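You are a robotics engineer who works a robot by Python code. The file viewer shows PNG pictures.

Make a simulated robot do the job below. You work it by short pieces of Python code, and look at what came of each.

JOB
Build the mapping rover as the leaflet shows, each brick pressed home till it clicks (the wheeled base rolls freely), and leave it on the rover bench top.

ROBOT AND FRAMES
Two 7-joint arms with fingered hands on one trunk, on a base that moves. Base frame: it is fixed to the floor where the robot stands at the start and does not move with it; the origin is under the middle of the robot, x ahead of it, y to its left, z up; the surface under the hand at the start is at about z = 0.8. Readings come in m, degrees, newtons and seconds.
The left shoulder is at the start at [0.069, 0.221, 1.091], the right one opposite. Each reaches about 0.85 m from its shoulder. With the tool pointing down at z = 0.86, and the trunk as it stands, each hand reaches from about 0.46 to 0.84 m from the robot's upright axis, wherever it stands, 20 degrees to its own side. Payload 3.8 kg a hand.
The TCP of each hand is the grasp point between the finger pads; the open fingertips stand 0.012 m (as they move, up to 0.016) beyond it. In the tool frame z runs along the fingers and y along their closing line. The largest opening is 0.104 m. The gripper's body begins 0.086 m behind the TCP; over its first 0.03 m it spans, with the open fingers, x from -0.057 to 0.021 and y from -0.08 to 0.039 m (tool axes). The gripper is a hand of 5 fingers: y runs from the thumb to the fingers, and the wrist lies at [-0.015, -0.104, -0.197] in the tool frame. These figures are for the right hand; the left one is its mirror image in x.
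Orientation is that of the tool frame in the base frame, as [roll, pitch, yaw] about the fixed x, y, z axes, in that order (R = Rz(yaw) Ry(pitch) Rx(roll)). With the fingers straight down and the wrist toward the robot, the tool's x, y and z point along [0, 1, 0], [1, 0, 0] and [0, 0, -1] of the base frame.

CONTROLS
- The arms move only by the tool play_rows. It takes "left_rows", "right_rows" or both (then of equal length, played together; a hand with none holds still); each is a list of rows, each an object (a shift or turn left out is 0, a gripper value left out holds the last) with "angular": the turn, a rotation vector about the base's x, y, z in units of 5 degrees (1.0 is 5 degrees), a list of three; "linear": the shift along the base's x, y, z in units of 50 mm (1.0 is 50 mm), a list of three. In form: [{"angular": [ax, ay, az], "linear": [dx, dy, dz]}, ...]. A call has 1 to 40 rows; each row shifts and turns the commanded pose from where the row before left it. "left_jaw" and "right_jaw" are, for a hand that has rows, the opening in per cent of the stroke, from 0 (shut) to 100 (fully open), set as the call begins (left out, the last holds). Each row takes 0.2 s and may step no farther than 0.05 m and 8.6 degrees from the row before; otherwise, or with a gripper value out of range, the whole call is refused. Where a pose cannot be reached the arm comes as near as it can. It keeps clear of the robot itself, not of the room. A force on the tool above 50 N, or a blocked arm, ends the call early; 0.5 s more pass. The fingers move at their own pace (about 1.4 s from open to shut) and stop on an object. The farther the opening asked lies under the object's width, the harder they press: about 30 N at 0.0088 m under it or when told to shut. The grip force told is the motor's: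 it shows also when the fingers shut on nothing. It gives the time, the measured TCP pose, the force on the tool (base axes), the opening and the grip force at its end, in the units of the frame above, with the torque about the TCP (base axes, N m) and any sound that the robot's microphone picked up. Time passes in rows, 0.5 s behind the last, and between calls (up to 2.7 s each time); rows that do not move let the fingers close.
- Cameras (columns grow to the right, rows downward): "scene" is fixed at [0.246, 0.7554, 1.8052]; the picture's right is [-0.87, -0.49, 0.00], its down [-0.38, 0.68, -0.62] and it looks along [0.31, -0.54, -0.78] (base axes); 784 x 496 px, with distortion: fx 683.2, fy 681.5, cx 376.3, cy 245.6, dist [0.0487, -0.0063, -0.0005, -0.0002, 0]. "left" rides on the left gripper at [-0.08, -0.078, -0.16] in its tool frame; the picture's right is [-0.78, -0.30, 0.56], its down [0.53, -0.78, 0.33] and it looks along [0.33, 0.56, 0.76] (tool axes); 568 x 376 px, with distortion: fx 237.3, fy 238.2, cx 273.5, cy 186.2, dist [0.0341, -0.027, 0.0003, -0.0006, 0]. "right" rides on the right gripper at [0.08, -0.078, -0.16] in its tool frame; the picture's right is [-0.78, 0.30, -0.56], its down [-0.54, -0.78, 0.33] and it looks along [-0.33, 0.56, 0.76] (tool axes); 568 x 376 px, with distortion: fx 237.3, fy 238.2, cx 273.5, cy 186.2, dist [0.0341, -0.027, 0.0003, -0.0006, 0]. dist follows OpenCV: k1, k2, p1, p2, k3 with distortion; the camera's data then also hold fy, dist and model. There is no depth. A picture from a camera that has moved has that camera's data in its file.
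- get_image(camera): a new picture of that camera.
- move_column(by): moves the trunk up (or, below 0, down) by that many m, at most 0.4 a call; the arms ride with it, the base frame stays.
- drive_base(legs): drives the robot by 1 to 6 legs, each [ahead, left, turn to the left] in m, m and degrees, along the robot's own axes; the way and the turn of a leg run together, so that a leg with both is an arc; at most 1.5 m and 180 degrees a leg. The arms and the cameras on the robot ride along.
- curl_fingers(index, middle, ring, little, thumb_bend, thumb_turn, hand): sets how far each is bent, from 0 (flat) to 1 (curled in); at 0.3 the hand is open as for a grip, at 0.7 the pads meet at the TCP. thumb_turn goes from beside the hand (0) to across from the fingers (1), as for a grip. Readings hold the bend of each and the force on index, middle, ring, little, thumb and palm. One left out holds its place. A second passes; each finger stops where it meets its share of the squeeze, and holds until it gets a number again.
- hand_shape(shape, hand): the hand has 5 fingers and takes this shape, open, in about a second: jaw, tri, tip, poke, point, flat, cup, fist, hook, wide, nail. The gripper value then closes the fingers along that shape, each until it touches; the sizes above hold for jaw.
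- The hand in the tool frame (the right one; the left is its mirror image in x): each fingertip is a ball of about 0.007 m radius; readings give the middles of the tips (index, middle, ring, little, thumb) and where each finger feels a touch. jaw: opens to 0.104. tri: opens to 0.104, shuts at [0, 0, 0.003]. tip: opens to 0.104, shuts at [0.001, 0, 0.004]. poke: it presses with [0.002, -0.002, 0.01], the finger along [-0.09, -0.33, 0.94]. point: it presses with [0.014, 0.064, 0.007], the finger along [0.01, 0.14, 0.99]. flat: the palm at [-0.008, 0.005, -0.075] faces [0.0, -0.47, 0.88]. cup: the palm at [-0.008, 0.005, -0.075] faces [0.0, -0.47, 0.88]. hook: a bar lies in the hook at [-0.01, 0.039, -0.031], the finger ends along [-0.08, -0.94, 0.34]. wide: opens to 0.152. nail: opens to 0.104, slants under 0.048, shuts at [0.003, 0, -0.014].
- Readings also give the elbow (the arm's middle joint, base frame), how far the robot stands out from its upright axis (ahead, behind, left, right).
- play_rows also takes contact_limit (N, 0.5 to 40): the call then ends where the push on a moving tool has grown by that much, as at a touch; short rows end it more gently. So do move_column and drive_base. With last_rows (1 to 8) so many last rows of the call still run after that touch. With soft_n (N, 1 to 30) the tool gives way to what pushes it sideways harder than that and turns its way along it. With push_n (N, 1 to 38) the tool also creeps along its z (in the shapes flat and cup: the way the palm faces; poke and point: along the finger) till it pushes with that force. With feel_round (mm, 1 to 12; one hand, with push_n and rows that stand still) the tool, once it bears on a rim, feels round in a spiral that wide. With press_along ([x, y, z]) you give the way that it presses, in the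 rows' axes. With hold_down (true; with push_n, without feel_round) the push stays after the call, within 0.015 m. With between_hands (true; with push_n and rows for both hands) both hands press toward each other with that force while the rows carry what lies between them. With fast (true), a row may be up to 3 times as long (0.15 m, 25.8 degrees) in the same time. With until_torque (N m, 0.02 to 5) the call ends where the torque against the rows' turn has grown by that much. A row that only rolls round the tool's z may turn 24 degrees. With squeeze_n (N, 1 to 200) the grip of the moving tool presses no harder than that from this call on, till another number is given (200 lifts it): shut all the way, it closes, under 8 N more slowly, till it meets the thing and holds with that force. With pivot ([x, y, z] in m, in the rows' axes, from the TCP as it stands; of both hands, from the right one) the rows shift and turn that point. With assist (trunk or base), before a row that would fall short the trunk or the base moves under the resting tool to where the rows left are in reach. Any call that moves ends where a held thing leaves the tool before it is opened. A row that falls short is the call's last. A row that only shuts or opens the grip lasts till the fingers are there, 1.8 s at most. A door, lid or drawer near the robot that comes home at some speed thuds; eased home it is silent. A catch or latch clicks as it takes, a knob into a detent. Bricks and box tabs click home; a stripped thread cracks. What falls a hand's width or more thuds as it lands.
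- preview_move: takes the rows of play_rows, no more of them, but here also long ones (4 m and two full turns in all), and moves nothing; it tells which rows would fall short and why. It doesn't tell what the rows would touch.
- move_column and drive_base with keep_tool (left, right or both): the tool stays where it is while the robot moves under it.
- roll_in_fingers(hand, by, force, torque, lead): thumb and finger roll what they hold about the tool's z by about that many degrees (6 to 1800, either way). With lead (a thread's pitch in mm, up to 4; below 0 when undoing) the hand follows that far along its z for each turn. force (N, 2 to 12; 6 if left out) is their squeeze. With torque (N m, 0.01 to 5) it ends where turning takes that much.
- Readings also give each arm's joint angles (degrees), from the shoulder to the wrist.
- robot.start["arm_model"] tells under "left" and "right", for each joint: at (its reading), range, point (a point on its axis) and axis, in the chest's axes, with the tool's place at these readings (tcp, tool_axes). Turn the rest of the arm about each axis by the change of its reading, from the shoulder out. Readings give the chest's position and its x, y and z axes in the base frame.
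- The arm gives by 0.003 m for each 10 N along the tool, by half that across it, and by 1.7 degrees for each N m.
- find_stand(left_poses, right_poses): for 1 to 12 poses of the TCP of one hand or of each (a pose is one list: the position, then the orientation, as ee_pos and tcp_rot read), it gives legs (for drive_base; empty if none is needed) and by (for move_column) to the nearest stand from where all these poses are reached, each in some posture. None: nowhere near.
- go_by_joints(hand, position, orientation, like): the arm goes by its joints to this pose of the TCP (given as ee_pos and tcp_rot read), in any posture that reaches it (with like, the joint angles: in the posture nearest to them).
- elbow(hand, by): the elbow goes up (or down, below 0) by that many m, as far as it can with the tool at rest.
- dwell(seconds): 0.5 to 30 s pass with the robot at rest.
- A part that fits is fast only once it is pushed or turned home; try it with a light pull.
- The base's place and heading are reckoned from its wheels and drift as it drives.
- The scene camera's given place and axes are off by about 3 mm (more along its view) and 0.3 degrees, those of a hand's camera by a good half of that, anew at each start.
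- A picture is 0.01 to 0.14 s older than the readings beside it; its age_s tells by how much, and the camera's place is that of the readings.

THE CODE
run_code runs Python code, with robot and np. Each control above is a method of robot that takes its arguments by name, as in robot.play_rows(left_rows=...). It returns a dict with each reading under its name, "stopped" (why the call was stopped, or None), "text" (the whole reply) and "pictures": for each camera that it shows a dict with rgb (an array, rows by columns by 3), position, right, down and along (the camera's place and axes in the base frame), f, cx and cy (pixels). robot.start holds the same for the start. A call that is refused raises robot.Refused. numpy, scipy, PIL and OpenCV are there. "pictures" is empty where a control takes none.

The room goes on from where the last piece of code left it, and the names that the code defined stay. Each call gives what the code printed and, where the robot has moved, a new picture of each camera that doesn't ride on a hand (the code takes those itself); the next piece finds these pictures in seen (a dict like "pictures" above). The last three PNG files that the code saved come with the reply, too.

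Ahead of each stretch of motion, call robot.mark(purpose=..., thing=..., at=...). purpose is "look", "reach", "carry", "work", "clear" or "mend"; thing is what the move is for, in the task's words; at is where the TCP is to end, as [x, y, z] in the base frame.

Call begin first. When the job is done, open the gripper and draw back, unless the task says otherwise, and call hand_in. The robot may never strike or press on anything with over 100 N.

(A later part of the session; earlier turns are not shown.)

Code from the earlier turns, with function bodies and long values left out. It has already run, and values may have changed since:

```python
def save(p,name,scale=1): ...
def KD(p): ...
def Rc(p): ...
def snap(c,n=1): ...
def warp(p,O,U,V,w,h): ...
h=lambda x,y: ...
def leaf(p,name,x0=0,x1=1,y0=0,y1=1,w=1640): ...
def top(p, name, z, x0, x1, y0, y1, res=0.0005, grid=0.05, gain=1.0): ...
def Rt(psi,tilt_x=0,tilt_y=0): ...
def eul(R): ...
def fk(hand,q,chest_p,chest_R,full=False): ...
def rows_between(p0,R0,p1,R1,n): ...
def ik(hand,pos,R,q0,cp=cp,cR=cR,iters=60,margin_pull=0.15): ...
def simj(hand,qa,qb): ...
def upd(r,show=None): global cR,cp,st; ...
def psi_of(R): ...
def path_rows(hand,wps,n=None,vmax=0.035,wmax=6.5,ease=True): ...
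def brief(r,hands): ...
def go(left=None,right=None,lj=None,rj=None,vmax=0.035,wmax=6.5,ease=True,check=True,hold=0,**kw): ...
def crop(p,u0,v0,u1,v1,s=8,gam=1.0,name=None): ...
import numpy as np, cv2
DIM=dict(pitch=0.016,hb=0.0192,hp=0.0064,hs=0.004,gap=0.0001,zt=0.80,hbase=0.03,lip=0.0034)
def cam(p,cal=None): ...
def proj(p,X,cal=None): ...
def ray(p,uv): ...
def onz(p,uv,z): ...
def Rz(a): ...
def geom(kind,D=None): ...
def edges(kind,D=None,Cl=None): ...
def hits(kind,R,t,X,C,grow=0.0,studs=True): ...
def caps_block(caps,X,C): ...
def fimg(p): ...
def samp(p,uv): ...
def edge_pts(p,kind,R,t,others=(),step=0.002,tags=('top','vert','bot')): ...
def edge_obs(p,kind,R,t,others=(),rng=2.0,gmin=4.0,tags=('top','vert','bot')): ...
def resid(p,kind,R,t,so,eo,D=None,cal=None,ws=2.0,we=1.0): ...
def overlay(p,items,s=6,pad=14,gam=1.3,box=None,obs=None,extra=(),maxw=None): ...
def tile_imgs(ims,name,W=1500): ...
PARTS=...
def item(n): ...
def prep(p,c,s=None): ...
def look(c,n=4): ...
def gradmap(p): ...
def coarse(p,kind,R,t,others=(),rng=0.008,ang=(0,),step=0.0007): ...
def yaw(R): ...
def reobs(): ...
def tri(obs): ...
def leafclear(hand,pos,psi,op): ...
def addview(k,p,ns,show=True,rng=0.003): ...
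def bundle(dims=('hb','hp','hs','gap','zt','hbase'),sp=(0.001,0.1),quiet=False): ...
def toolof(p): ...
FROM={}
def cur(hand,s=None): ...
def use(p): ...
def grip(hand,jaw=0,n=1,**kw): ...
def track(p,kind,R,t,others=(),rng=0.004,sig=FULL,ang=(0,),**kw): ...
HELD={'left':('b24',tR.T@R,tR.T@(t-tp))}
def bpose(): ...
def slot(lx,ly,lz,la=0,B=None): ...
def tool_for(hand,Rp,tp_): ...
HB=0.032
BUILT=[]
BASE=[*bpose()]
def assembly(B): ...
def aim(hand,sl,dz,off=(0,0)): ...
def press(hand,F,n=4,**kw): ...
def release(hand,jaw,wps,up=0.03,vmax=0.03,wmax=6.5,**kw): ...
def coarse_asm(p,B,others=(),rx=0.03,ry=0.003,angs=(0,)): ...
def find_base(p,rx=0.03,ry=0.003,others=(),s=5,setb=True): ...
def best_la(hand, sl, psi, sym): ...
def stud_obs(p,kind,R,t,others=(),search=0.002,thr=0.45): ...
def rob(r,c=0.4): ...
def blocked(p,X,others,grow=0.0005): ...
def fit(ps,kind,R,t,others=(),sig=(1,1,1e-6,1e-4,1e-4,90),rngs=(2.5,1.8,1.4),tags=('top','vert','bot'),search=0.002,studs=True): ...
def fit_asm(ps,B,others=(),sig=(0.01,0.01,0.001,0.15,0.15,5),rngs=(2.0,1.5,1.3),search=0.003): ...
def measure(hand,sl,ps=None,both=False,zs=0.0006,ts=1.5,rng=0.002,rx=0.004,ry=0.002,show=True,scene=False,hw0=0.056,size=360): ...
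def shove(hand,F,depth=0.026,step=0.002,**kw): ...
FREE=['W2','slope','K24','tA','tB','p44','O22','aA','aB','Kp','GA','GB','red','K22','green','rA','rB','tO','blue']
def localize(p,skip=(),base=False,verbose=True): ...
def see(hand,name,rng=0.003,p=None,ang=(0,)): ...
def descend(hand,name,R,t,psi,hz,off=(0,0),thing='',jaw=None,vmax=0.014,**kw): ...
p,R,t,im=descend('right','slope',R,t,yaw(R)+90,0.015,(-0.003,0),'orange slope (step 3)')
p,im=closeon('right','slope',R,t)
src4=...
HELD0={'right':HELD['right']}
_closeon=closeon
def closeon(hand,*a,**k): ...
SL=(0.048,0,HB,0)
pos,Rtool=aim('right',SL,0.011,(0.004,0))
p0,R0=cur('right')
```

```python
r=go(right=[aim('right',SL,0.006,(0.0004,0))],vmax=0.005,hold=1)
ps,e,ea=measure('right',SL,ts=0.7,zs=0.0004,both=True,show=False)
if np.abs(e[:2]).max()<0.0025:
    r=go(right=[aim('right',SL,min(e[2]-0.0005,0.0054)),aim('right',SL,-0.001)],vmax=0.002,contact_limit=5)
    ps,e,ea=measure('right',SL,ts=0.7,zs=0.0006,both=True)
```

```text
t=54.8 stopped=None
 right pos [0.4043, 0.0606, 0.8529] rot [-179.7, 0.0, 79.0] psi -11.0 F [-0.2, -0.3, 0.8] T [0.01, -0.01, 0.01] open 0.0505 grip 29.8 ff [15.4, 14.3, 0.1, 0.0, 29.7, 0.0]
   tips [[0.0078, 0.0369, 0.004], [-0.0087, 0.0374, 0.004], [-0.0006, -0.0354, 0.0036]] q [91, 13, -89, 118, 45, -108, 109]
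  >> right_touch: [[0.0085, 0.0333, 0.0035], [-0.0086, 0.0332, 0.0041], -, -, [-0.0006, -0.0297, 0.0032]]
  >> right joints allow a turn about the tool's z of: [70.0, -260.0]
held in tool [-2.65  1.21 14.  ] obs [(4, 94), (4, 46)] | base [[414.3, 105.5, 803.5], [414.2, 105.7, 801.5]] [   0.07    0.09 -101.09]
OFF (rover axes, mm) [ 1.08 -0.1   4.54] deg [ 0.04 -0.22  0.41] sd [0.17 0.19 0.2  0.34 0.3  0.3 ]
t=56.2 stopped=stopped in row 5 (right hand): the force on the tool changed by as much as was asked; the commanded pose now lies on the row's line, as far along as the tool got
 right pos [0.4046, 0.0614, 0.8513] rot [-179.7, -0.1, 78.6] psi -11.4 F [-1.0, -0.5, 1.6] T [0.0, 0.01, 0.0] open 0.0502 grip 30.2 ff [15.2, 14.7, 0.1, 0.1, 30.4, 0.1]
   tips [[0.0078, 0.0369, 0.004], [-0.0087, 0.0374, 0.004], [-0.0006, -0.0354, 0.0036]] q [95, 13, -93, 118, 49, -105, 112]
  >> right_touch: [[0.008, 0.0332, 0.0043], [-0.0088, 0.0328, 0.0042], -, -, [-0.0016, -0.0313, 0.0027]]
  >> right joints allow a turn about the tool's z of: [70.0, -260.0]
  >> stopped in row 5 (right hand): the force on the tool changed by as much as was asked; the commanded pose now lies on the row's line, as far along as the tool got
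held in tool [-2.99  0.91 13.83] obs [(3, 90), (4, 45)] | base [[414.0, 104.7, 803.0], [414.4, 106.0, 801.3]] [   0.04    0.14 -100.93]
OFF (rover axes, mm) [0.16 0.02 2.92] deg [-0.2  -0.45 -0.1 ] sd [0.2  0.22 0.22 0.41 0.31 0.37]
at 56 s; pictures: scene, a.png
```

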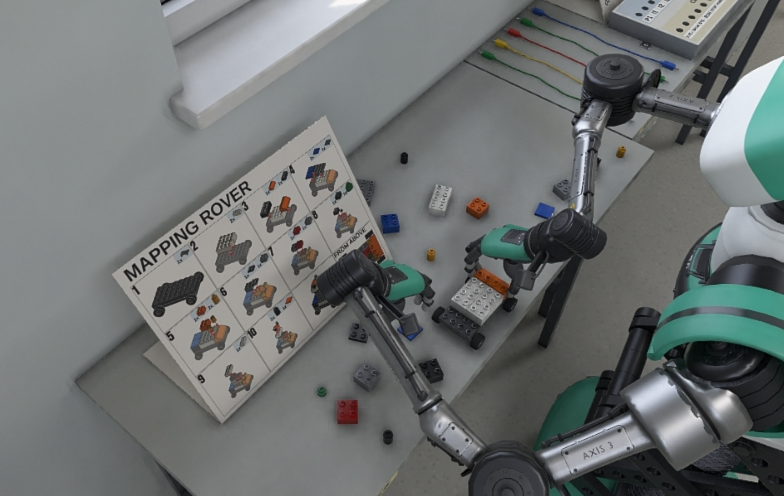

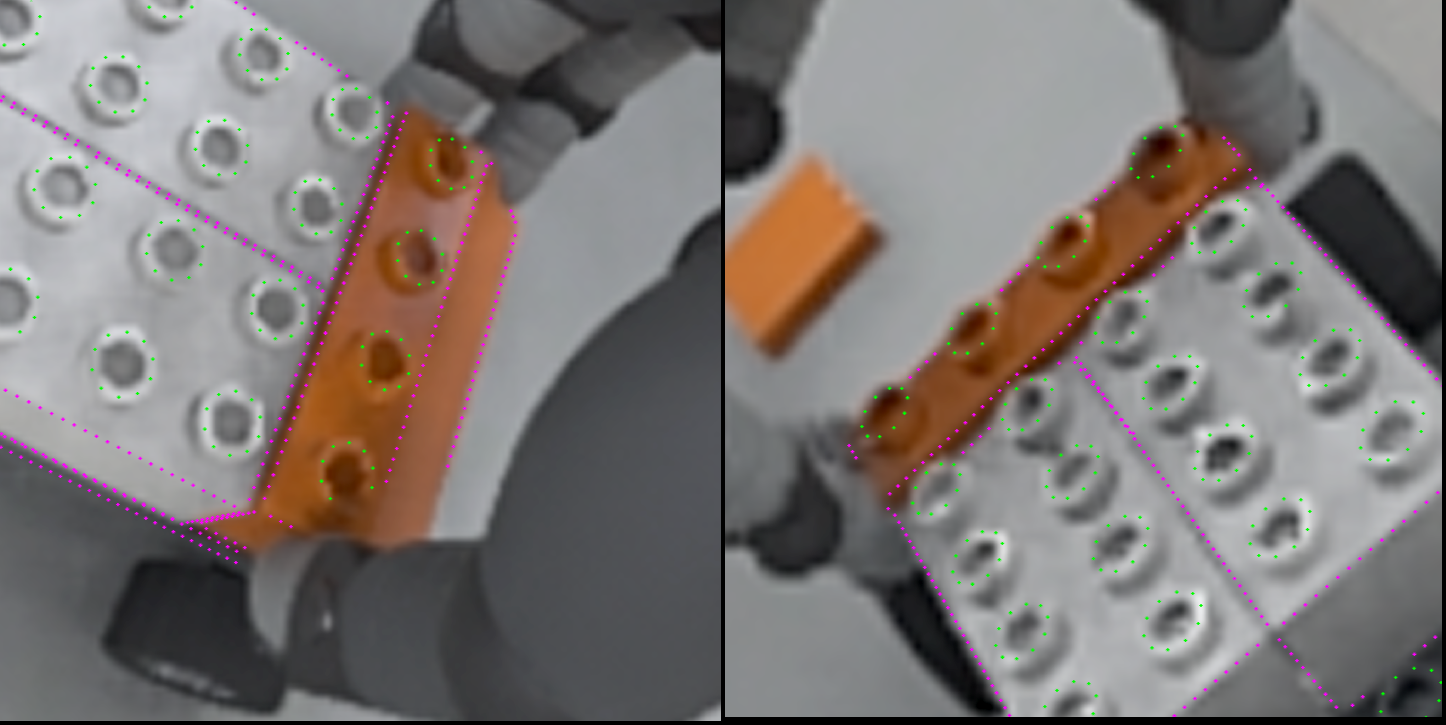

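```python
robot.mark(purpose='work',thing='press the orange slope home (step 3)',at=list(map(float,cur('right')[0]-[0,0,0.005])))
r=shove('right',31,0.03,0.0025)
ps,e,ea=measure('right',SL,ts=1.0,zs=0.003,both=True,rng=0.003)
```

```text
t=58.8 stopped=stopped in row 11 (right hand): the force on the tool changed by as much as was asked; the commanded pose now lies on the row's line, as far along as the tool got
 right pos [0.4074, 0.0646, 0.8434] rot [179.4, -0.7, 78.5] psi -11.5 F [-0.2, -0.2, -1.7] T [-0.04, -0.03, -0.03] open 0.0496 grip 30.1 ff [14.3, 15.1, 0.0, 0.0, 29.2, 0.1]
   tips [[0.0097, 0.0355, 0.0042], [-0.0089, 0.0375, 0.0028], [-0.0011, -0.0347, 0.0022]] q [94, 13, -94, 117, 46, -104, 113]
  >> right_touch: [[0.0089, 0.0319, 0.0036], [-0.0085, 0.0333, 0.0033], -, -, [-0.0007, -0.0315, 0.0033]]
  >> right joints allow a turn about the tool's z of: [60.0, -270.0]
  >> heard: click
  >> stopped in row 11 (right hand): the force on the tool changed by as much as was asked; the commanded pose now lies on the row's line, as far along as the tool got
held in tool [-2.59  0.7   6.86] obs [(3, 69), (4, 35)] | base [[416.0, 106.8, 804.7], [416.7, 110.0, 804.5]] [   0.     -0.66 -100.41]
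OFF (rover axes, mm) [ 0.12 -0.61  1.34] deg [ 0.14 -1.37 -0.67] sd [0.24 0.24 0.24 0.49 0.43 0.33]
at 59 s; pictures: scene, a.png
```

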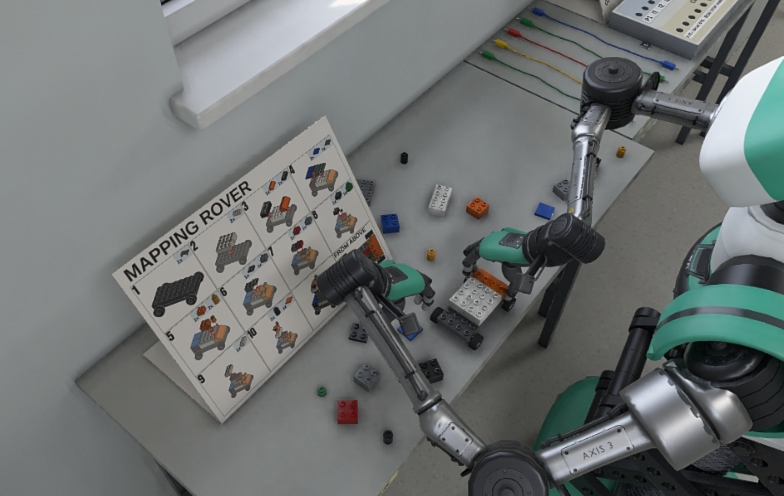

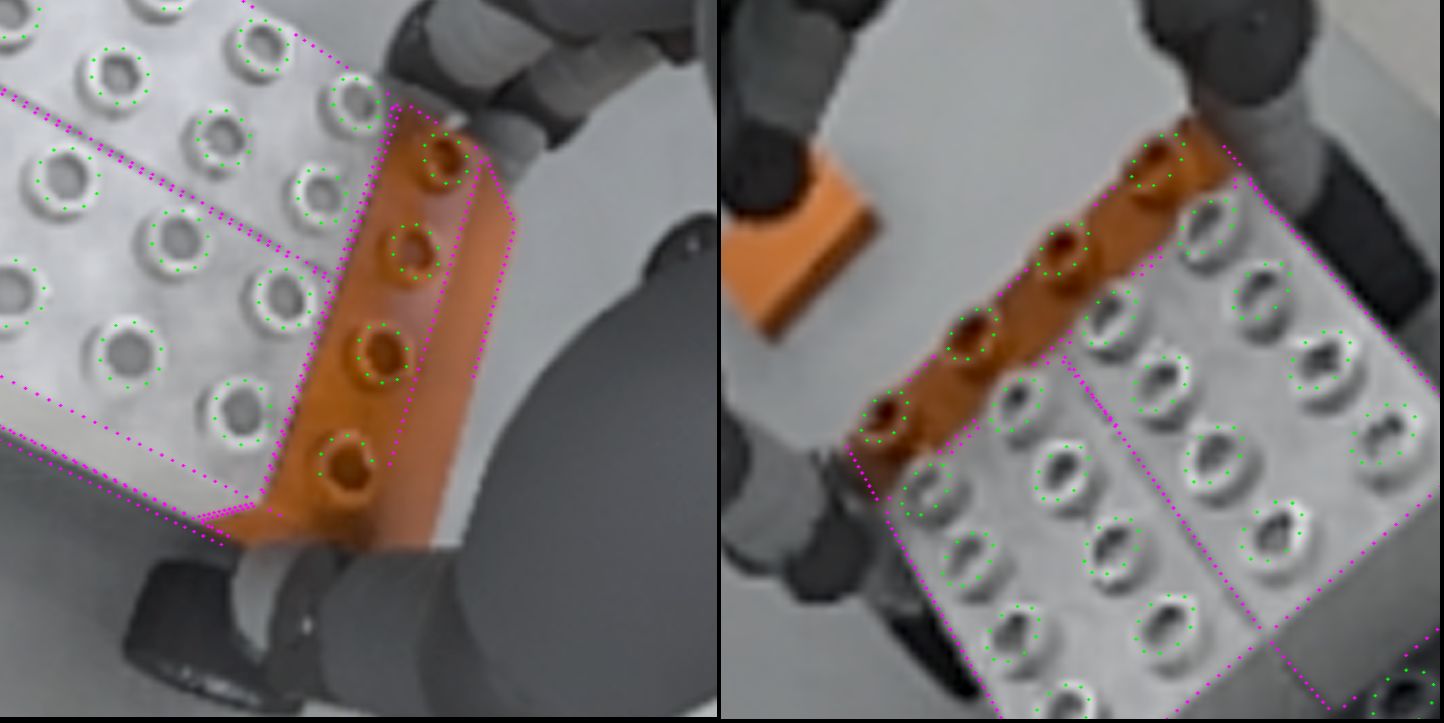

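```python
BUILT.append(('slope','slope',0.048,0,HB,0))
kd,R,t=item('K24')
robot.mark(purpose='clear',thing='orange slope, now on the base',at=[float(t[0]),float(t[1]),0.862])
r=shove('right',2.5,0.003,0.0015)
FROM.clear()
r=release('right',76,[([0.40,-0.06,0.895],15),([t[0]+0.005,t[1]+0.04,0.885],82),([t[0],t[1],0.864],90)],up=0.035,vmax=0.038,wmax=7.5)
p,R,t,im=see('right','K24')
tile_imgs([im,find_base(look('scene'),0.02)],'a.png')
```

```text
t=59.8 stopped=None
 right pos [0.4078, 0.0643, 0.8408] rot [179.4, -0.7, 78.6] psi -11.4 F [-0.2, 0.3, -0.3] T [-0.03, 0.04, 0.01] open 0.0496 grip 30.0 ff [14.2, 14.9, 0.0, 0.0, 29.3, 0.0]
   tips [[0.0097, 0.0355, 0.0042], [-0.0086, 0.0369, 0.0033], [-0.0011, -0.0347, 0.0022]] q [94, 13, -94, 117, 46, -104, 113]
  >> right_touch: [[0.0094, 0.0323, 0.0041], [-0.0087, 0.0329, 0.0024], -, -, [-0.0007, -0.0309, 0.0035]]
  >> right joints allow a turn about the tool's z of: [70.0, -260.0]
right hand would fall short: row 11, 12 (row 11: joint 4 at its end (1 is at the shoulder); short by 0.023 m and 7.0 degrees; another posture of the arm reaches the last pose; with assist the robot looks for a place from which the rows are in reach)
right fingertips at the last pose, as now bent (base frame): [[0.347, -0.288, 0.86], [0.364, -0.287, 0.861], [0.381, -0.328, 0.93], [0.393, -0.329, 0.934], [0.357, -0.359, 0.862]]
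Traceback (most recent call last):
  File "code50", line 7, in <module>
    r=release('right',76,[([0.40,-0.06,0.895],15),([t[0]+0.005,t[1]+0.04,0.885],82),([t[0],t[1],0.864],90)],up=0.035,vmax=0.038,wmax=7.5)
  File "code30", line 9, in release
    if 'every row is in reach' not in pv['text']: print(pv['text']); raise RuntimeError('reach')
                                                                     ^^^^^^^^^^^^^^^^^^^^^^^^^^^
RuntimeError: reach
at 60 s; pictures: scene
```

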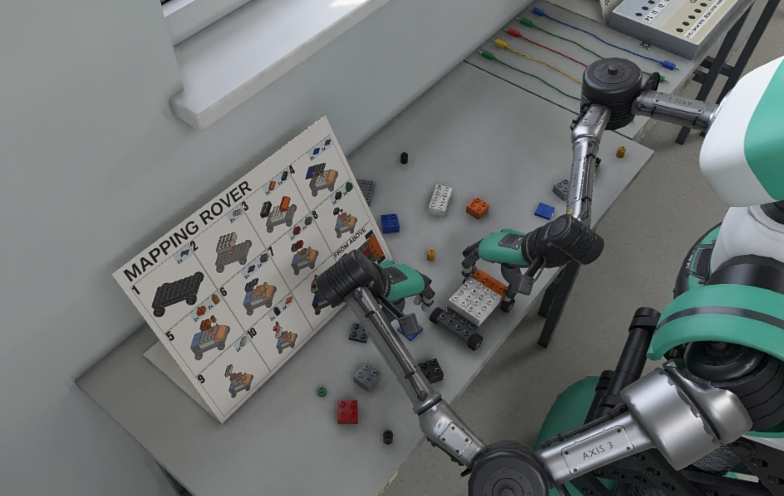

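```python
r=release('right',76,[([0.45,-0.06,0.895],18),([0.43,-0.21,0.89],60),([t[0]+0.008,t[1]+0.015,0.876],87),([t[0],t[1],0.864],90)],up=0.035,vmax=0.038,wmax=7.5)
p,R,t,im=see('right','K24')
tile_imgs([im,find_base(look('scene'),0.02),find_base(look('left'),0.003)],'a.png',1800)
```

```text
t=65.6 stopped=None
 right pos [0.3566, -0.3236, 0.8633] rot [-180.0, 0.0, -179.9] psi 90.1 F [-0.9, 0.0, -0.6] T [-0.01, 0.0, 0.0] open 0.077 grip 0.2 ff [0.0, 0.0, 0.0, 0.1, 0.0, 0.1]
   tips [[0.0093, 0.046, 0.0048], [-0.0075, 0.0469, 0.0037], [0.0, -0.0476, 0.0027]] q [91, 98, -85, 119, 125, -73, -77]
  >> right joints allow a turn about the tool's z of: [60.0, -130.0]
loc ['tO'] [-0.1   0.29  0.39  0.08 -0.01  0.03] sd [0.63 0.73 0.66]
K24 shift [ 0.3 -1. ] 0.4 (0.11, [8], [143]) in tool [ 1.4  0.3 62.1] psi 90.0
scene base [417.  108.4 802.1] [   0.05   -0.03 -100.71] (0.06, 0, 409) moved [-1.7  0.7 -2.5]
left base [416.2 109.1 802.3] [   0.      0.04 -100.69] (0.1, 28, 252) moved [-0.5 -0.9  0.1]
at 66 s; pictures: scene, a.png
```

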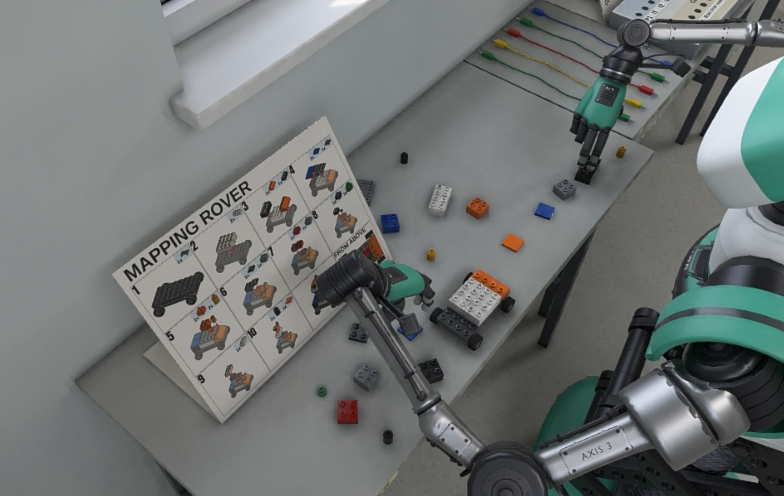

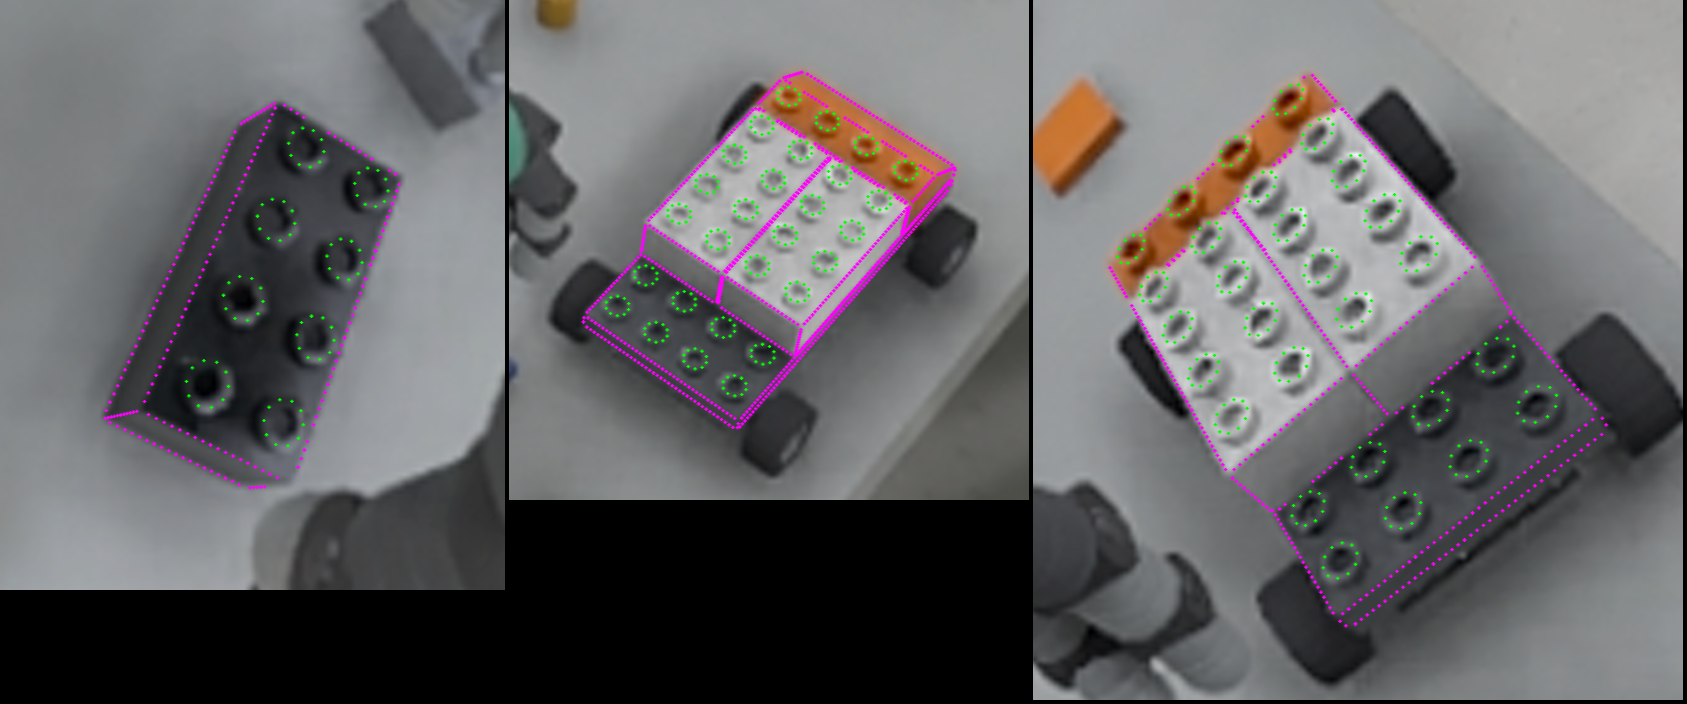

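```python
pK,RK,tK,im=descend('right','K24',R,t,yaw(R),0.0195,(0,-0.0015),'black 2x4 brick (step 3)')
p,R,t,im2=see('left','tA')
tile_imgs([im,im2],'a.png')
```

```text
t=67.3 stopped=None
 right pos [0.3562, -0.3229, 0.8213] rot [-179.9, -0.1, -179.9] psi 90.1 F [-0.4, -0.2, -0.2] T [0.04, 0.01, -0.03] open 0.077 grip 0.1 ff [0.0, 0.1, 0.0, 0.0, 0.0, 0.0]
   tips [[0.0093, 0.046, 0.0048], [-0.0075, 0.0469, 0.0037], [0.0, -0.0476, 0.0027]] q [87, 97, -88, 118, 123, -67, -81]
  >> right joints allow a turn about the tool's z of: [70.0, -130.0]
loc ['tB', 'O22', 'tO'] [ 0.28 -0.14 -0.2  -0.05 -0.08  0.01] sd [0.52 0.6  0.59]
K24 shift [ 0.1 -0.6] 0.3 (0.12, [7], [113]) in tool [-0.4  0.6 20. ] psi 89.9
loc ['GA', 'K22'] [ 0.82 -0.42 -0.3  -0.03 -0.04  0.01] sd [0.4  0.39 0.27]
tA shift [ 0.  -0.1] 0.1 (0.1, [0], [87]) in tool [ 3.6 26.5 65.3] psi -105.3
at 67 s; pictures: scene, a.png
```

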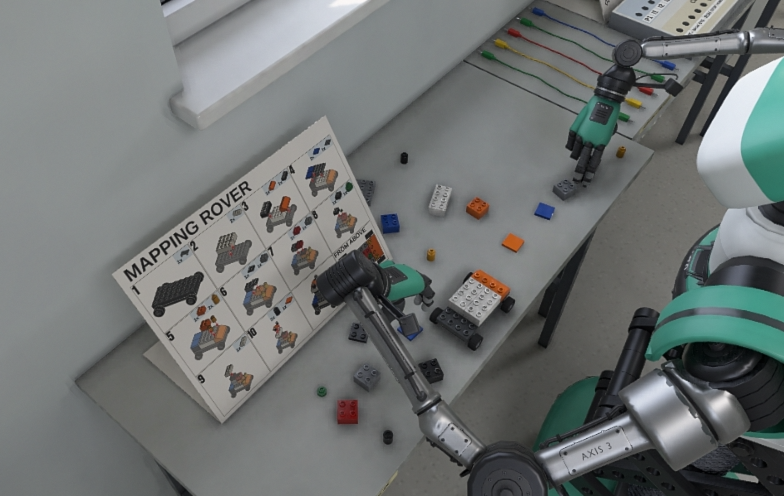

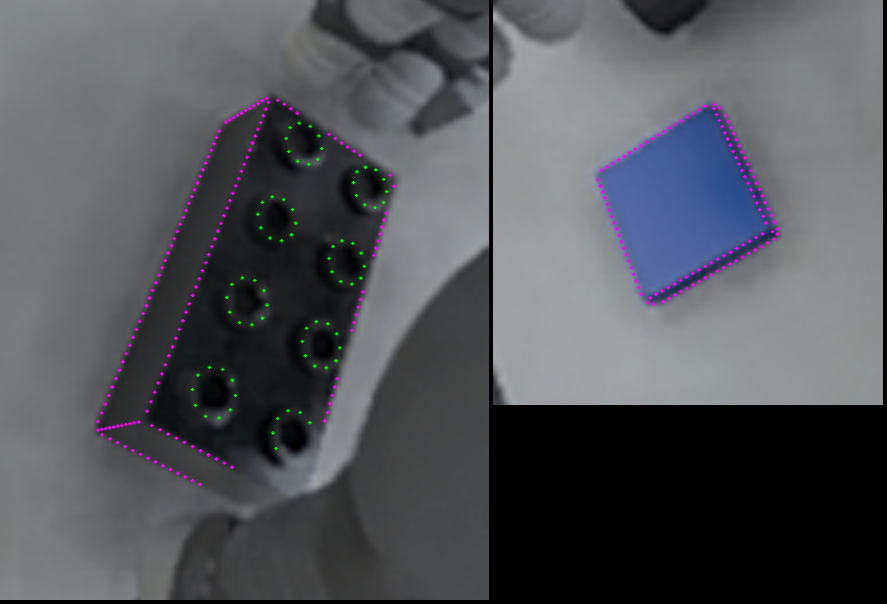

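```python
p,im=closeon('right','K24',RK,tK)
SL=best_la('right',(-0.048,0,HB,90),-10,180); print(SL)
pos,Rtool=aim('right',SL,0.012,(-0.004,0)); p0,R0=cur('right'); print(pos,eul(Rtool))
robot.mark(purpose='carry',thing='black 2x4 brick to the rear of the base (step 3)',at=list(map(float,aim('right',SL,0)[0])))
FROM.pop('left',None)
r=go(right=[(p0+[0.001,0.002,0.045],R0),([0.43,-0.21,0.90],58),([0.45,-0.04,0.91],14),([0.43,0.12,0.91],-9),(pos+[0,0,0.03],Rtool),(pos,Rtool)],
     left=[([0.515,0.28,0.895],-95),([0.5151,0.2801,0.895],-95)],vmax=0.04,wmax=7.5,hold=1)
ps,e,ea=measure('right',SL,ts=0.7,zs=0.0005,both=True)
```

```text
t=68.8 stopped=None
 right pos [0.3562, -0.3229, 0.8214] rot [-179.8, -0.1, -179.9] psi 90.1 F [0.1, -0.3, 0.4] T [-0.06, -0.01, -0.01] open 0.0521 grip 30.1 ff [15.3, 14.2, 0.0, 0.0, 29.7, 0.0]
   tips [[0.0087, 0.0374, 0.004], [-0.0077, 0.0367, 0.0037], [0.0, -0.0345, 0.0024]] q [87, 97, -88, 118, 123, -67, -81]
  >> left_mean force: [0.14, 0.08, 0.16]
  >> right_mean force: [0.12, 0.05, 0.26]
  >> right_touch: [[0.009, 0.0332, 0.0035], [-0.008, 0.0335, 0.0037], -, -, [-0.0007, -0.0305, 0.0033]]
  >> right joints allow a turn about the tool's z of: [70.0, -130.0]
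loc ['tB', 'O22', 'tO'] [ 0.21 -0.24 -0.32 -0.05 -0.07 -0.  ] sd [0.52 0.6  0.59]
in tool [-0.4  1.4 19.9] part [-0.19 -0.62 90.3 ] z 0.22 (0.12, [7], [99])
(-0.048, 0, 0.032, 90)
[0.42478594 0.16072897 0.86624686] [-179.12793561   -0.16709388   78.9470264 ]
t=73.8 stopped=None
 left pos [0.5152, 0.2797, 0.8972] rot [-179.8, -0.1, -5.2] psi -95.2 F [0.5, 1.1, 0.2] T [0.0, 0.01, 0.01] open 0.0755 grip 0.2 ff [0.1, 0.1, 0.1, 0.0, 0.0, 0.1]
   tips [[-0.0087, 0.0462, 0.0042], [0.0092, 0.0467, 0.0039], [-0.0003, -0.0458, 0.0032]] q [61, 52, -31, 85, 99, -101, -69]
 right pos [0.422, 0.1609, 0.8643] rot [-179.1, -0.4, 78.9] psi -11.1 F [-0.2, 0.5, 1.6] T [-0.01, -0.01, 0.02] open 0.0504 grip 29.6 ff [15.3, 14.2, 0.1, 0.0, 29.5, 0.0]
   tips [[0.0087, 0.0374, 0.004], [-0.0077, 0.0367, 0.0037], [0.0, -0.0345, 0.0024]] q [99, -6, -93, 95, 54, -100, 110]
  >> right_touch: [[0.0094, 0.0329, 0.0041], [-0.0081, 0.0333, 0.0044], -, -, [0.0001, -0.0313, 0.0036]]
  >> left joints allow a turn about the tool's z of: [110.0, -240.0]
  >> right joints allow a turn about the tool's z of: [50.0, -190.0]
held in tool [-0.03  0.88 19.39] obs [(7, 72), (2, 33)] | base [[417.4, 111.0, 800.5], [417.5, 108.6, 802.7]] [  -0.01   -0.02 -100.74]
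OFF (rover axes, mm) [-2.16 -3.48 13.42] deg [-0.46 -0.01  0.26] sd [0.56 0.29 0.51 0.42 0.45 0.36]
at 74 s; pictures: scene, a.png
```

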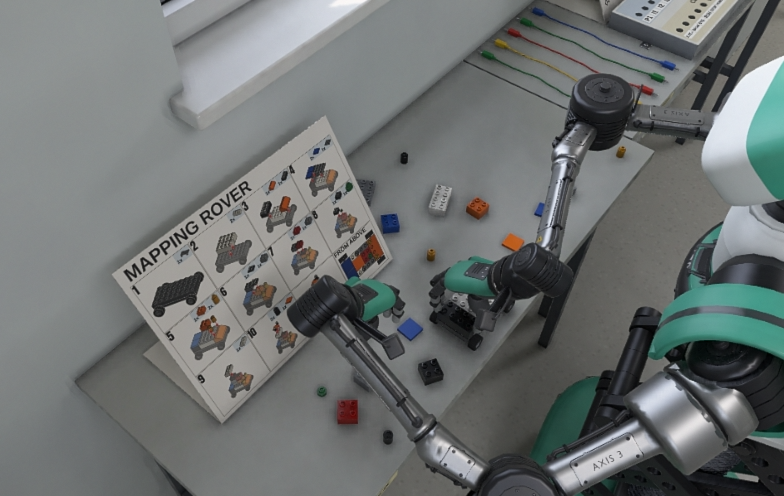

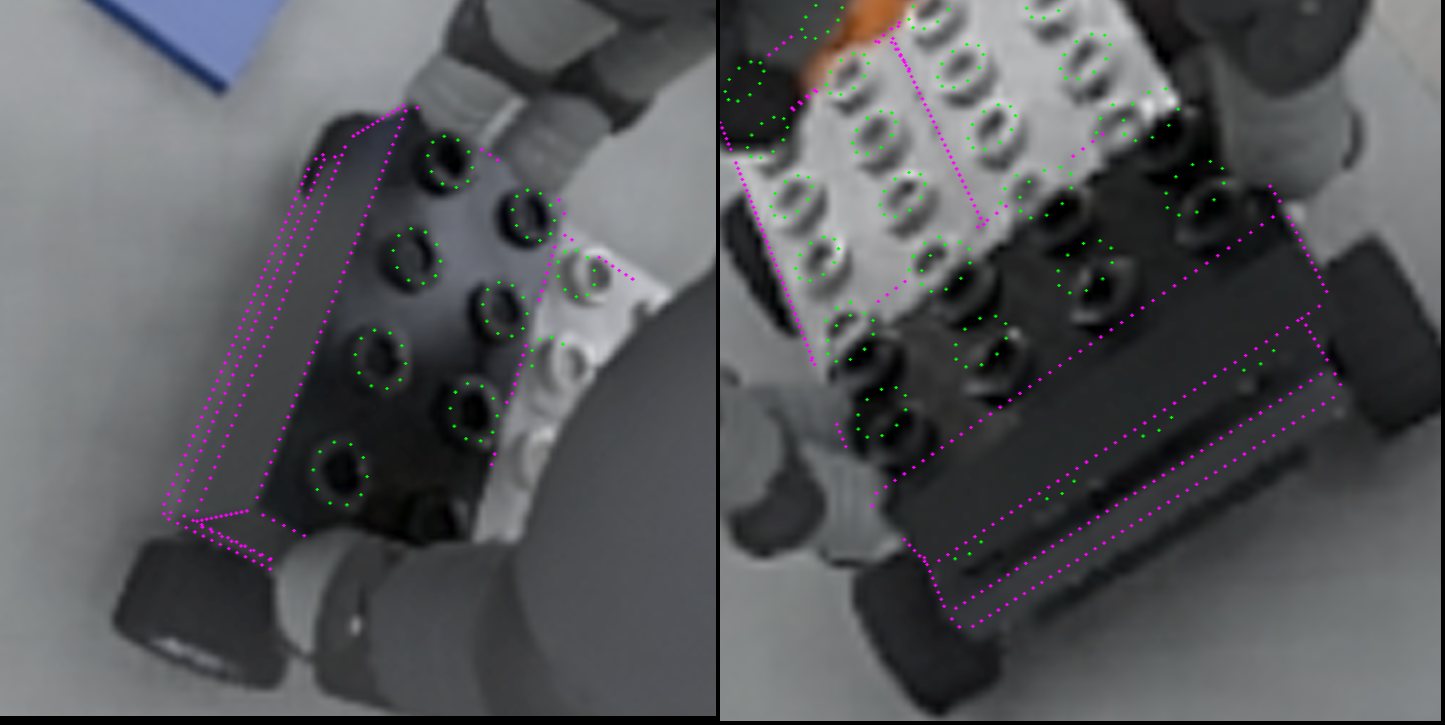

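```python
for q in ps: localize(q)
BASE[:]=(Rz(-100.7),np.array([0.4166,0.1088,DIM['zt']]))
im1=find_base(ps[1],0.003,0.002)
src4=src4.replace("(B[1][:2]-BB[0][1][:2])/0.003","(B[1][:2]-BB[0][1][:2])/bs").replace("hw0=0.056,size=360","hw0=0.056,size=360,bs=0.003"); exec(src4); open('vis4.py','w').write(src4)
HELD['right']=HELD0['right']
ps,e,ea=measure('right',SL,ps,ts=0.7,zs=0.0005,rx=0,bs=0.0007)
```

```text
loc ['tA', 'Kp', 'GA', 'red', 'K22'] [-0.45  0.37 -0.6  -0.08  0.08 -0.09] sd [0.35 0.36 0.37]
loc ['tA', 'Kp', 'GA', 'red', 'K22'] [-0.34  0.14 -0.84 -0.04  0.01 -0.02] sd [0.38 0.38 0.27]
left base [417.1 108.8 802.1] [  -0.01    0.05 -100.75] (0.12, 17, 145) moved [-0.1  0.5  0.2]
held in tool [-0.38  1.33 19.91] obs [(6, 69), (7, 70)] | base [[416.6, 108.3, 802.0], [417.0, 108.3, 801.8]] [   0.03    0.05 -100.89]
OFF (rover axes, mm) [-4.59 -3.74 10.78] deg [-0.18 -0.42  0.53] sd [0.39 0.25 0.38 0.36 0.4  0.3 ]
at 74 s; pictures: a.png
```

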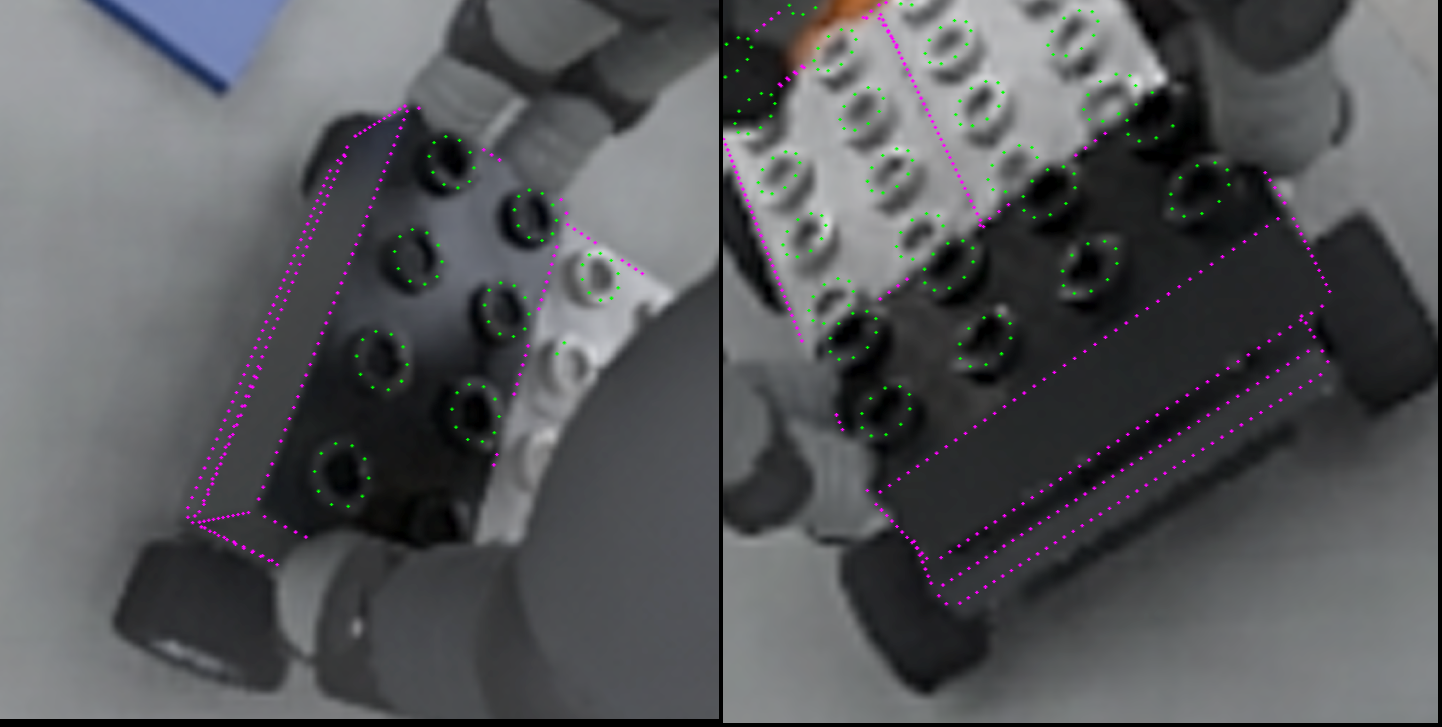

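```python
def meas(hand,sl,ts=0.7,zs=0.0005,both=True,**kw):
    oh='left' if hand=='right' else 'right'
    ps=[look(hand)]+([look(oh)] if both else [])
    for q in ps: localize(q,verbose=False)
    return measure(hand,sl,ps,ts=ts,zs=zs,rx=kw.pop('rx',0),bs=0.0008,**kw)
r=go(right=[aim('right',SL,0.0066,(-0.0005,0))],vmax=0.005,hold=1)
ps,e,ea=meas('right',SL,show=False)
if np.abs(e[:2]).max()<0.0025:
    r=go(right=[aim('right',SL,min(e[2]-0.0003,0.0054)),aim('right',SL,-0.001)],vmax=0.002,contact_limit=5)
    ps,e,ea=meas('right',SL)
```

```text
t=74.6 stopped=None
 right pos [0.4274, 0.1566, 0.8621] rot [-179.3, -0.7, 78.4] psi -11.6 F [0.8, -0.6, -0.1] T [-0.02, 0.03, 0.01] open 0.0504 grip 29.7 ff [15.3, 14.3, 0.0, 0.0, 29.5, 0.0]
   tips [[0.0087, 0.0374, 0.004], [-0.0077, 0.0367, 0.0037], [0.0, -0.0345, 0.0024]] q [99, -5, -94, 96, 53, -100, 111]
  >> right_touch: [[0.0093, 0.033, 0.0046], [-0.008, 0.033, 0.0045], -, -, [0.0002, -0.0309, 0.0033]]
  >> right joints allow a turn about the tool's z of: [50.0, -190.0]
held in tool [-0.08  1.04 19.45] obs [(6, 89), (6, 81)] | base [[416.8, 108.2, 801.5], [417.0, 108.8, 802.2]] [   0.06    0.04 -100.93]
OFF (rover axes, mm) [-1.06  1.83  8.28] deg [-0.05  0.2   0.03] sd [0.28 0.24 0.33 0.35 0.36 0.26]
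t=76.5 stopped=stopped in row 7 (right hand): the force on the tool changed by as much as was asked; the commanded pose now lies on the row's line, as far along as the tool got
 right pos [0.4259, 0.1561, 0.8559] rot [-179.4, -0.7, 78.4] psi -11.6 F [0.1, -0.7, 1.3] T [-0.04, 0.01, -0.01] open 0.0503 grip 30.1 ff [15.4, 14.7, 0.0, 0.0, 30.1, 0.1]
   tips [[0.0087, 0.0374, 0.004], [-0.0077, 0.0367, 0.0037], [0.0, -0.0345, 0.0024]] q [99, -5, -94, 96, 52, -100, 111]
  >> right_touch: [[0.009, 0.0326, 0.0033], [-0.0091, 0.0323, 0.0046], -, -, [-0.0006, -0.031, 0.0032]]
  >> right joints allow a turn about the tool's z of: [50.0, -190.0]
  >> stopped in row 7 (right hand): the force on the tool changed by as much as was asked; the commanded pose now lies on the row's line, as far along as the tool got
held in tool [-0.06  1.29 19.27] obs [(6, 93), (7, 84)] | base [[416.5, 107.5, 802.2], [416.8, 107.6, 801.9]] [  -0.01    0.06 -101.11]
OFF (rover axes, mm) [-0.89  0.93  3.84] deg [0.36 0.11 0.12] sd [0.59 0.26 0.52 0.38 0.39 0.29]
at 77 s; pictures: scene, a.png
```

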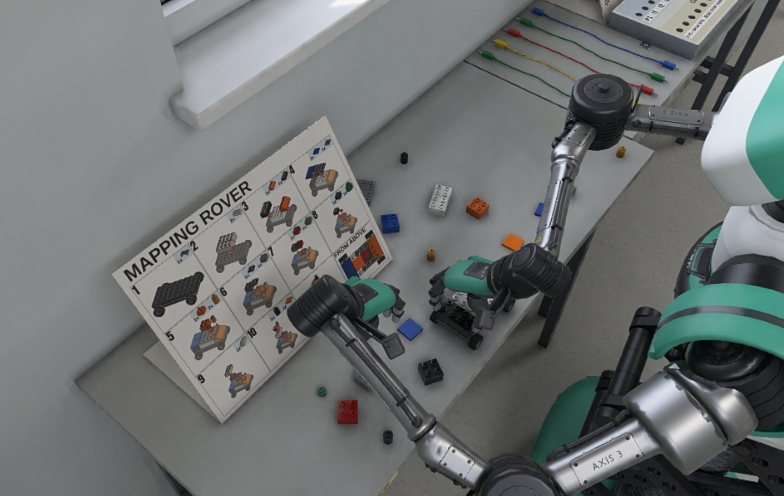

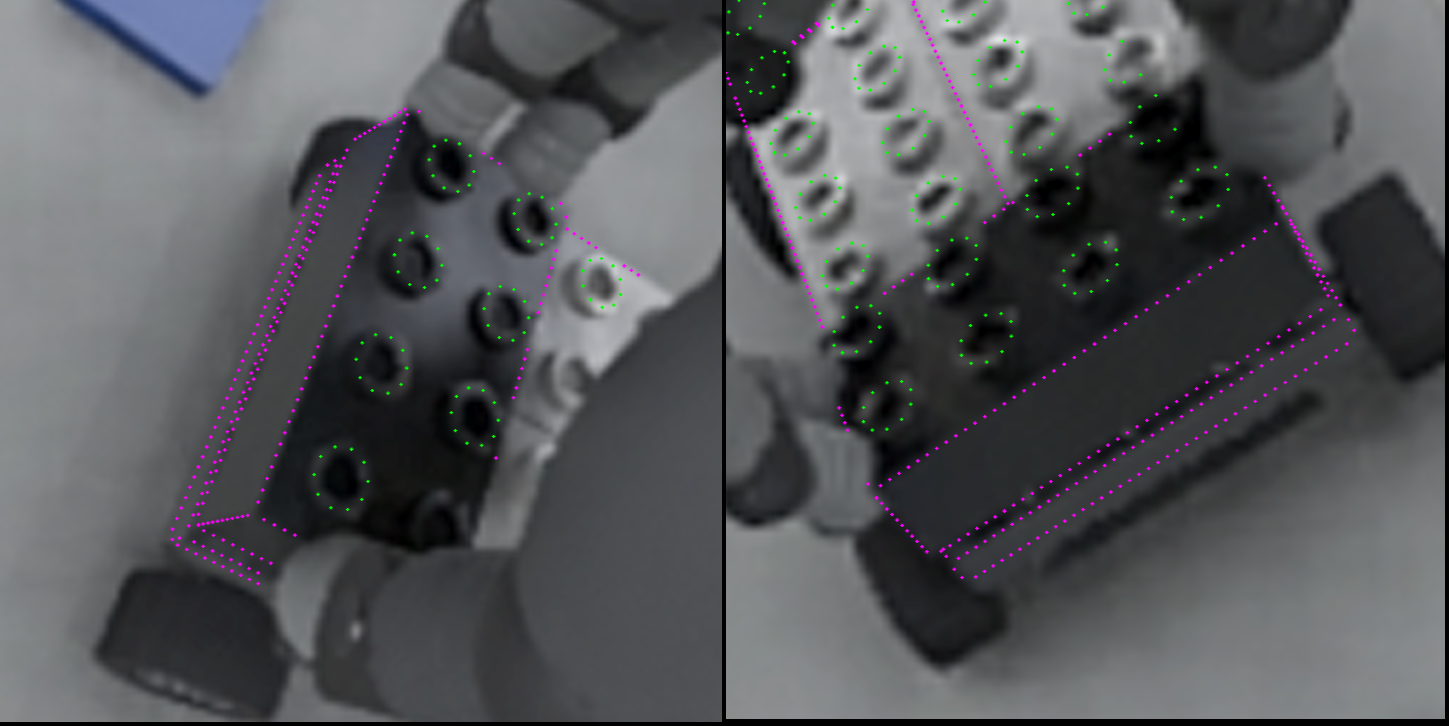

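```python
def nudge(hand,dx,dy,down=0.004,F=5,lift=0.0,da=0):
    d=BASE[0]@np.array([dx,dy,0])+[0,0,lift]
    rows=[{'linear':list(map(float,d/0.05)),'angular':[0,0,da/5]},{'linear':[0,0,0]}]+[{'linear':[0,0,-0.0015/0.05]}]*int(round((down+lift)/0.0015))
    r=upd(robot.play_rows(**{hand+'_rows':rows},contact_limit=F)); brief(r,[hand]); return r
r=nudge('right',0.0005,-0.001,0.006,5)
ps,e,ea=meas('right',SL)
```

```text
t=78.4 stopped=stopped in row 6 (right hand): the force on the tool changed by as much as was asked; the commanded pose now lies on the row's line, as far along as the tool got
 right pos [0.4229, 0.1568, 0.8572] rot [-179.4, -0.7, 78.4] psi -11.6 F [0.0, 0.6, 1.0] T [-0.03, 0.0, -0.01] open 0.0503 grip 29.6 ff [15.3, 14.7, 0.1, 0.1, 30.2, 0.1]
   tips [[0.0087, 0.0374, 0.004], [-0.0077, 0.0367, 0.0037], [0.0, -0.0345, 0.0024]] q [98, -5, -94, 96, 52, -100, 111]
  >> right_touch: [[0.0078, 0.0329, 0.0037], [-0.008, 0.0328, 0.0038], -, -, [-0.0006, -0.0311, 0.0027]]
  >> right joints allow a turn about the tool's z of: [50.0, -190.0]
  >> stopped in row 6 (right hand): the force on the tool changed by as much as was asked; the commanded pose now lies on the row's line, as far along as the tool got
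held in tool [ 0.13  1.1  19.08] obs [(6, 96), (6, 84)] | base [[416.3, 107.8, 802.5], [416.9, 108.1, 802.4]] [   0.02    0.05 -100.83]
OFF (rover axes, mm) [-0.96 -0.24  3.51] deg [ 0.22  0.34 -0.13] sd [0.4  0.22 0.38 0.36 0.39 0.29]
at 78 s; pictures: scene, a.png
```

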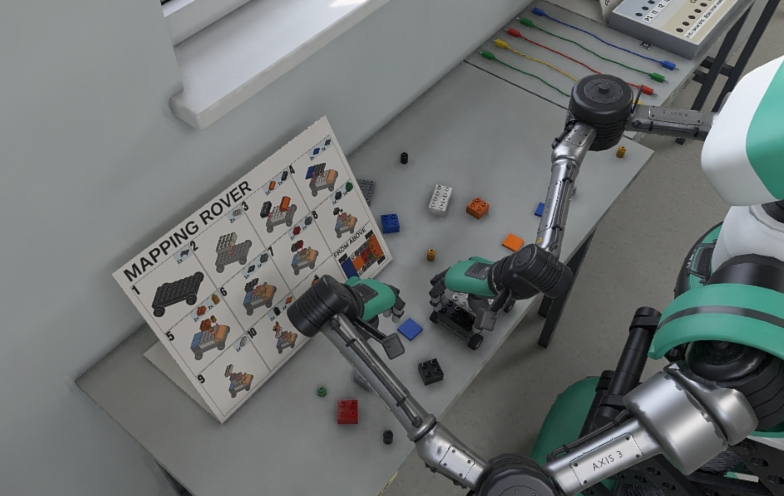

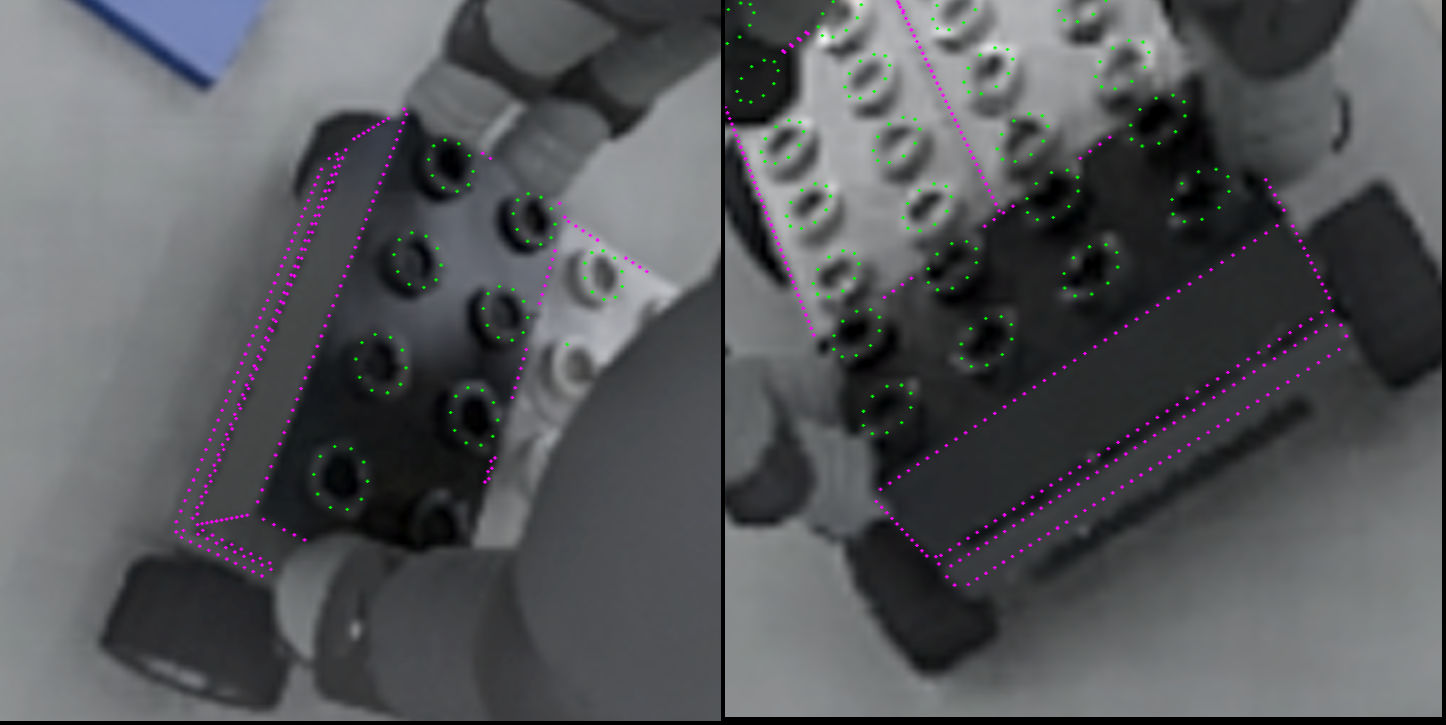

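```python
robot.mark(purpose='work',thing='press the black 2x4 brick home (step 3)',at=list(map(float,cur('right')[0]-[0,0,0.005])))
r=shove('right',29,0.03,0.0025)
ps,e,ea=meas('right',SL,ts=1.0,zs=0.003,rng=0.003,rx=0.003)
```

```text
t=80.7 stopped=stopped in row 9 (right hand): the force on the tool changed by as much as was asked; the commanded pose now lies on the row's line, as far along as the tool got
 right pos [0.4255, 0.1586, 0.8552] rot [-180.0, -0.9, 78.3] psi -11.7 F [1.4, -0.5, 3.2] T [-0.02, -0.12, 0.04] open 0.0496 grip 29.6 ff [16.1, 14.9, 0.1, 0.1, 29.7, 0.0]
   tips [[0.0091, 0.0364, 0.0044], [-0.0082, 0.0362, 0.0033], [-0.0016, -0.0362, 0.0032]] q [98, -5, -94, 96, 51, -100, 111]
  >> right_touch: [[0.0087, 0.0321, 0.0039], [-0.0078, 0.0316, 0.0029], -, -, [-0.0009, -0.0316, 0.0028]]
  >> right joints allow a turn about the tool's z of: [50.0, -190.0]
  >> stopped in row 9 (right hand): the force on the tool changed by as much as was asked; the commanded pose now lies on the row's line, as far along as the tool got
held in tool [-0.15  5.02 17.26] obs [(0, 67), (0, 57)] | base [[416.6, 109.0, 802.4], [416.9, 109.0, 802.7]] [   0.03    0.03 -100.87]
OFF (rover axes, mm) [-0.43  5.15  3.45] deg [ 0.23  0.42 -0.11] sd [0.8  0.44 0.78 0.81 0.66 0.61]
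at 81 s; pictures: scene, a.png
```

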